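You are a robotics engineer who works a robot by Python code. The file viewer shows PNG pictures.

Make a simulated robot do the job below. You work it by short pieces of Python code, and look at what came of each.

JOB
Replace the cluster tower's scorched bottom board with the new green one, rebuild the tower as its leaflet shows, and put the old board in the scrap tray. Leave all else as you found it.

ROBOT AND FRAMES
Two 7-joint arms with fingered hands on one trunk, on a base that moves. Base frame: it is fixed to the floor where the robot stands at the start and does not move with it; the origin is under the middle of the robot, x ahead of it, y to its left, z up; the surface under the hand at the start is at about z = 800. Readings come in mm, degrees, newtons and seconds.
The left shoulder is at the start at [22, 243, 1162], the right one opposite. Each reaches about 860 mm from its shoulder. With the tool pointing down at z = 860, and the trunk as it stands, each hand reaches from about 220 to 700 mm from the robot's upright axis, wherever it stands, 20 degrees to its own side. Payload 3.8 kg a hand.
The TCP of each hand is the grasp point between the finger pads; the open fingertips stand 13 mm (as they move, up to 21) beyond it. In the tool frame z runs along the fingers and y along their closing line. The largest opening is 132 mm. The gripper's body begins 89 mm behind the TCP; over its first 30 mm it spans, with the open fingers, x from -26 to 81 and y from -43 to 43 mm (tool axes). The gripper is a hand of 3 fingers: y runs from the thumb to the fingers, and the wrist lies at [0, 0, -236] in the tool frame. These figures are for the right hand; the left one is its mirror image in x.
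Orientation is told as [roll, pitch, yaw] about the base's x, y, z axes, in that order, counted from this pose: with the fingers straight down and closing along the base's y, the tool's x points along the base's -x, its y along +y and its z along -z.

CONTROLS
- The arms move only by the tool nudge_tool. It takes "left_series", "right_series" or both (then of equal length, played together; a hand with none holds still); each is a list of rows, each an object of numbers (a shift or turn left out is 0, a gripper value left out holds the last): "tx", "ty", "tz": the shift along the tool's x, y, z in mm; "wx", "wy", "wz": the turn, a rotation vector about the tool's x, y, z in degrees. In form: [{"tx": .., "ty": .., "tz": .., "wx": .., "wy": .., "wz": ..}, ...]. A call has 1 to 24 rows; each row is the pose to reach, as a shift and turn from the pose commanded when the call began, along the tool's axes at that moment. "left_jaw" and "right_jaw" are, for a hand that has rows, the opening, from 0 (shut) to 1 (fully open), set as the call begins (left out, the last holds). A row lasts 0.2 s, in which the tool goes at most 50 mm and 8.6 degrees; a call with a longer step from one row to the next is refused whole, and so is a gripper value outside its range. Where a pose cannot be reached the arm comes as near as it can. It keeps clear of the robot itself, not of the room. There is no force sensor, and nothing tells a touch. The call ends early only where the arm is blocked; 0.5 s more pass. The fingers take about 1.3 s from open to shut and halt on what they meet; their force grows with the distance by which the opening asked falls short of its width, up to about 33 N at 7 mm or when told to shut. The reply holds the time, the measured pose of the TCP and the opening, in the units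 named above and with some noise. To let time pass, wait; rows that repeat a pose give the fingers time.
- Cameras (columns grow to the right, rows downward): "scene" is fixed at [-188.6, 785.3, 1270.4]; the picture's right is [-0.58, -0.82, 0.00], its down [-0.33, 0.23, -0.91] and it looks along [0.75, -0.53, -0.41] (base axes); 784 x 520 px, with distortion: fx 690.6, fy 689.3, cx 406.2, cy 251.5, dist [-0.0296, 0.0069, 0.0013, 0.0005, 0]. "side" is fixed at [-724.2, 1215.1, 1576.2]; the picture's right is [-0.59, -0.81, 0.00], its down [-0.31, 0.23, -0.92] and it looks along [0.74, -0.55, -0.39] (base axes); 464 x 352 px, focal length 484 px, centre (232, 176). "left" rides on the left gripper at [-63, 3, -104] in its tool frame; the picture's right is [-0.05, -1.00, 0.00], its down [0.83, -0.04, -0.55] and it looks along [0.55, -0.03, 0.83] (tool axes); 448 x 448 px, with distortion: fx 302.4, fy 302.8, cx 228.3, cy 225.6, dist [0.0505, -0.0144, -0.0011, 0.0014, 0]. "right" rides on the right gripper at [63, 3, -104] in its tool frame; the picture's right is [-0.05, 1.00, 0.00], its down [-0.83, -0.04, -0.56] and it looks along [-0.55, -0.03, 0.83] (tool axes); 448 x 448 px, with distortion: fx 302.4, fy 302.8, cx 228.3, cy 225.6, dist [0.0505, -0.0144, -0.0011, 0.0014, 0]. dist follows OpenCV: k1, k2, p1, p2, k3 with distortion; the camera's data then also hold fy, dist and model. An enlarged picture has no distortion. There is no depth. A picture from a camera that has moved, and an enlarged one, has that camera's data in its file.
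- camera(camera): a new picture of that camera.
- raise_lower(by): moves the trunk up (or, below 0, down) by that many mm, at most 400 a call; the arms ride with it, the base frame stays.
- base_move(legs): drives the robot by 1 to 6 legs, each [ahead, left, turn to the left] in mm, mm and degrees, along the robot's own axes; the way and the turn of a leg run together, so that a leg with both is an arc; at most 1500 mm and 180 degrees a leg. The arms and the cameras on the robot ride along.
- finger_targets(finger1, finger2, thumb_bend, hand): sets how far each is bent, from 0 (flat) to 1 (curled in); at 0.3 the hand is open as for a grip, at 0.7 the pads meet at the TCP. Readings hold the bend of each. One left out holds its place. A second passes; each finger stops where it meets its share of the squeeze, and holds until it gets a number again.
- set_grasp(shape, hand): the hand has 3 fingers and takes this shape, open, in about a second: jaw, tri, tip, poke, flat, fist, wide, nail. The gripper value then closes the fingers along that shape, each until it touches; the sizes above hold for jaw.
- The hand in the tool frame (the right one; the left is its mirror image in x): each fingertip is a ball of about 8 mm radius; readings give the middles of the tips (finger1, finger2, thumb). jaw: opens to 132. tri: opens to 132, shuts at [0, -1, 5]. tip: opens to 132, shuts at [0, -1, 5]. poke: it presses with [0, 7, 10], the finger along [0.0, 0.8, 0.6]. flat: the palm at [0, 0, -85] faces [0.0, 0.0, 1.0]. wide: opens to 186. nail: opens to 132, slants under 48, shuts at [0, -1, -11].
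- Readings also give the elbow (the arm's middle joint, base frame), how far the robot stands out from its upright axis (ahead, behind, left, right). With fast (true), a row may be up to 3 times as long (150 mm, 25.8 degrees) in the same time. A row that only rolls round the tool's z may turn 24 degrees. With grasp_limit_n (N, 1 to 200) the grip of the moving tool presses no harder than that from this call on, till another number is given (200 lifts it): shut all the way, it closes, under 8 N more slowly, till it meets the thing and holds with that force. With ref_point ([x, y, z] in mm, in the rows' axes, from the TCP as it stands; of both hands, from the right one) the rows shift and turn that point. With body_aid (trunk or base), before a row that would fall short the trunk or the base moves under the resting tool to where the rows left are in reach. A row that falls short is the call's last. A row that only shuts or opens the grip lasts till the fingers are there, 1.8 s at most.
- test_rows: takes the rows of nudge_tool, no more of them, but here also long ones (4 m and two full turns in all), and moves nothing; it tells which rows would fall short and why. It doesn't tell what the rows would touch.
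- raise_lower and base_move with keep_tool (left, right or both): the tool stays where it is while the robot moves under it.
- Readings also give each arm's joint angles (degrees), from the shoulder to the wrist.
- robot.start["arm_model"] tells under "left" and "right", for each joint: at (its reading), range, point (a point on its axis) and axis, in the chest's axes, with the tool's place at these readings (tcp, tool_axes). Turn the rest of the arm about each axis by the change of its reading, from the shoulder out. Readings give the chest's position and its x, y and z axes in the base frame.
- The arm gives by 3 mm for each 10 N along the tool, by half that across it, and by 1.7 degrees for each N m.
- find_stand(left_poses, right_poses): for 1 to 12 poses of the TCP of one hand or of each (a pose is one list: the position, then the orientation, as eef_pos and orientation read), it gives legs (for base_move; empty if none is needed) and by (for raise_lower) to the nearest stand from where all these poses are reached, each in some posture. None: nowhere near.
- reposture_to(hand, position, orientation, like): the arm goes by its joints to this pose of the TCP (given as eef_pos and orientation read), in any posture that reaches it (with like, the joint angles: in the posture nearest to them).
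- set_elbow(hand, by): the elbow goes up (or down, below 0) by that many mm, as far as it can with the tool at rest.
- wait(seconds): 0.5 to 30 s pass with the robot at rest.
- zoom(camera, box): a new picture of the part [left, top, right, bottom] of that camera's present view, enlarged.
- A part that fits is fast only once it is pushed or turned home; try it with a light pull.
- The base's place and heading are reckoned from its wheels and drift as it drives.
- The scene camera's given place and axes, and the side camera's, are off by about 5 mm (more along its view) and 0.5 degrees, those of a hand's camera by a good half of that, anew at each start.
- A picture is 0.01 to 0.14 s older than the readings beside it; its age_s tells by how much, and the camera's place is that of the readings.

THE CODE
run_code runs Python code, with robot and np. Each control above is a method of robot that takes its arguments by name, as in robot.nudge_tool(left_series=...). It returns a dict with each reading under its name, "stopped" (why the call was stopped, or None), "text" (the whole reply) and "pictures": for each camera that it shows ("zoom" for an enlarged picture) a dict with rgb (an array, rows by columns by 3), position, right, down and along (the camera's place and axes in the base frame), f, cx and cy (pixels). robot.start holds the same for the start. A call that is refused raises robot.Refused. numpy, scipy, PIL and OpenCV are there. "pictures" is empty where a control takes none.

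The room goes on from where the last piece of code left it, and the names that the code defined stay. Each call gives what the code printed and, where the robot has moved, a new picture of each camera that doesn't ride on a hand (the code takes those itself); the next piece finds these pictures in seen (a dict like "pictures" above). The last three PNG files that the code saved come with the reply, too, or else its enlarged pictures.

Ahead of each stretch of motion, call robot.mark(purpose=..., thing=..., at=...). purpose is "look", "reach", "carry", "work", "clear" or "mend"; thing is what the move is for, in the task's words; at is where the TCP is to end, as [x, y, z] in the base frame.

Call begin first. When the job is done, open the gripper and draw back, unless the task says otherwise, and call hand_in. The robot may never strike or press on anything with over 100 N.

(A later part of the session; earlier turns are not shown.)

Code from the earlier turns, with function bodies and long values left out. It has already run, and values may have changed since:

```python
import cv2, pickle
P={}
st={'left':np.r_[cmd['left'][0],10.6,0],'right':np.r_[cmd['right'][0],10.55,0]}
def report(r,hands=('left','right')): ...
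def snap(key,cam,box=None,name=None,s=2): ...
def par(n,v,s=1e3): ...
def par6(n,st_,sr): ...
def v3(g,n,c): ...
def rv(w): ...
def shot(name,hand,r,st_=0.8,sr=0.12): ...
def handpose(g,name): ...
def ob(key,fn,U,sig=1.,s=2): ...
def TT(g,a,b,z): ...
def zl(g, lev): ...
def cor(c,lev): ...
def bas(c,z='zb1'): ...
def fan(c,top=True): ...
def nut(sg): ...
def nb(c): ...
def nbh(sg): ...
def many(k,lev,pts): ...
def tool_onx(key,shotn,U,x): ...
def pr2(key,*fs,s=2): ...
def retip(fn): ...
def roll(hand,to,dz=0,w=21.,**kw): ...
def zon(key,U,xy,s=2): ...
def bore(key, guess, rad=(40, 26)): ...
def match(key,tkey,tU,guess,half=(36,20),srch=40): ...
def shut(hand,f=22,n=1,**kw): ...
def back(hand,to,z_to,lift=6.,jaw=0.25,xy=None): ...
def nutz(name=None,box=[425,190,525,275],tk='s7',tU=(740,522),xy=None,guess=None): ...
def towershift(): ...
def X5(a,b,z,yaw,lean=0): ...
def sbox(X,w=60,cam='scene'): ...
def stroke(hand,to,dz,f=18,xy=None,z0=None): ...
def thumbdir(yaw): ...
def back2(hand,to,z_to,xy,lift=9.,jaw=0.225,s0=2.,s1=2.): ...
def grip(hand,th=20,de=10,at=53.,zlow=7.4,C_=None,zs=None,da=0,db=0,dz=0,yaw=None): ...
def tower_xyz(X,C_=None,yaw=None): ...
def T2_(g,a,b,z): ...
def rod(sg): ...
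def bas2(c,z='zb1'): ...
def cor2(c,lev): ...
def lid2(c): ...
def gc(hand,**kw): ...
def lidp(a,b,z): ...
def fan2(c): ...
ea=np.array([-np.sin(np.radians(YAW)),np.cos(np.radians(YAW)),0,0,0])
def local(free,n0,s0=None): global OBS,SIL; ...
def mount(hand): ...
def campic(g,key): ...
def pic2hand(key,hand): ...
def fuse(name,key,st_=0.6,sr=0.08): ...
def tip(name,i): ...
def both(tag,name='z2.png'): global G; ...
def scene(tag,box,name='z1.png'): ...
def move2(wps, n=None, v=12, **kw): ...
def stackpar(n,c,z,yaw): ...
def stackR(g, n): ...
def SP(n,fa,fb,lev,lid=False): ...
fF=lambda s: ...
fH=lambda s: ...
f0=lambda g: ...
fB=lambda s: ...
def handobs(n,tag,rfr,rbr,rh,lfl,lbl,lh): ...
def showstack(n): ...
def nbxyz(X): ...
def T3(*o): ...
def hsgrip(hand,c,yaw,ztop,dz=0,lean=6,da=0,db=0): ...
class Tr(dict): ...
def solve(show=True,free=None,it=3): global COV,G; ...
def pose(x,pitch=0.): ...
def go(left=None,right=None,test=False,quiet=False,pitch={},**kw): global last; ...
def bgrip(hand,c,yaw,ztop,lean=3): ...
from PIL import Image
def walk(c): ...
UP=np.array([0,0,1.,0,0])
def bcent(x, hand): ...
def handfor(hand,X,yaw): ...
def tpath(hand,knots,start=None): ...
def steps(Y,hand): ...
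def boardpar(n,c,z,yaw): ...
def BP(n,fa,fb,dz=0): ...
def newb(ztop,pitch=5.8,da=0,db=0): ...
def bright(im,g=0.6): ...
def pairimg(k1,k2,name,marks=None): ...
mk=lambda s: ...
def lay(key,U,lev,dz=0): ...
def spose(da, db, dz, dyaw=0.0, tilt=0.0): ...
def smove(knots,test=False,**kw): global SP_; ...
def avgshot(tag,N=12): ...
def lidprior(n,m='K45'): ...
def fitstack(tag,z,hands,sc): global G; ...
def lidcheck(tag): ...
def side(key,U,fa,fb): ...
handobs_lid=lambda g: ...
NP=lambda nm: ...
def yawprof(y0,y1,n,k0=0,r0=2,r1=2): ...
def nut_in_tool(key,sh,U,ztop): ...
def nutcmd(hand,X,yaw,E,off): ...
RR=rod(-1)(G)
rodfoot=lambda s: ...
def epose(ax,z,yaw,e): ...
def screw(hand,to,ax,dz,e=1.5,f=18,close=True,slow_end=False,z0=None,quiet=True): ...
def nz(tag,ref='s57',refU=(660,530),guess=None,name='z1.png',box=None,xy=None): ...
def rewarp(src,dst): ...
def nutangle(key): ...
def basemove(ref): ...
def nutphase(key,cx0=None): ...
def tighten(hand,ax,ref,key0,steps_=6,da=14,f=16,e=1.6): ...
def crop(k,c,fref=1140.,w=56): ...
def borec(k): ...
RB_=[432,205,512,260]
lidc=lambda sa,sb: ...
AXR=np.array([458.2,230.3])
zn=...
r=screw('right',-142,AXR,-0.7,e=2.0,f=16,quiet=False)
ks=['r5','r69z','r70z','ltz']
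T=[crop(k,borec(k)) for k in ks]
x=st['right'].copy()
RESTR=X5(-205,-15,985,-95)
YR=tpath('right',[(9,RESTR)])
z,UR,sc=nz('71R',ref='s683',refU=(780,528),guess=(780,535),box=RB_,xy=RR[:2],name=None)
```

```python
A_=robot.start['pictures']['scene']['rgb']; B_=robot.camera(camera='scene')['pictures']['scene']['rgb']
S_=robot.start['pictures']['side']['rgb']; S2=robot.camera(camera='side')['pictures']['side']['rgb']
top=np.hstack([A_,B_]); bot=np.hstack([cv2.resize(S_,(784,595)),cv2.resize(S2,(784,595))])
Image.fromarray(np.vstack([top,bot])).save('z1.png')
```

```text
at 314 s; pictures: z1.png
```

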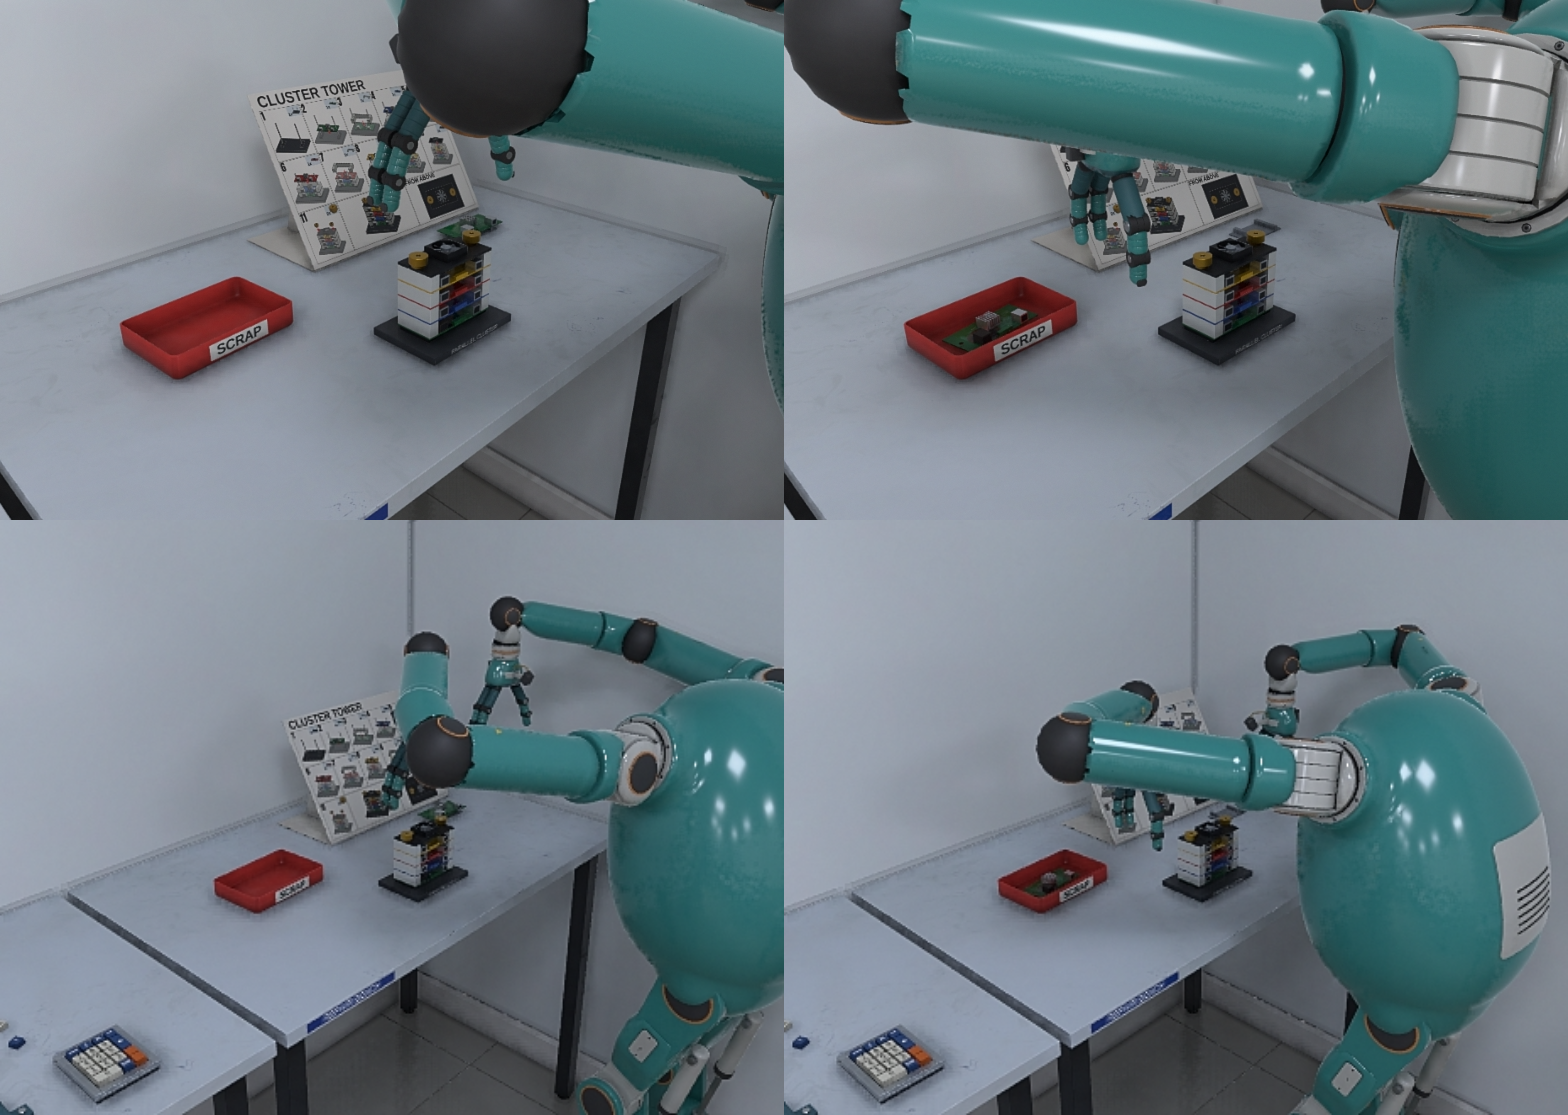

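Request:
hand_in()

```text
Handed in.
```

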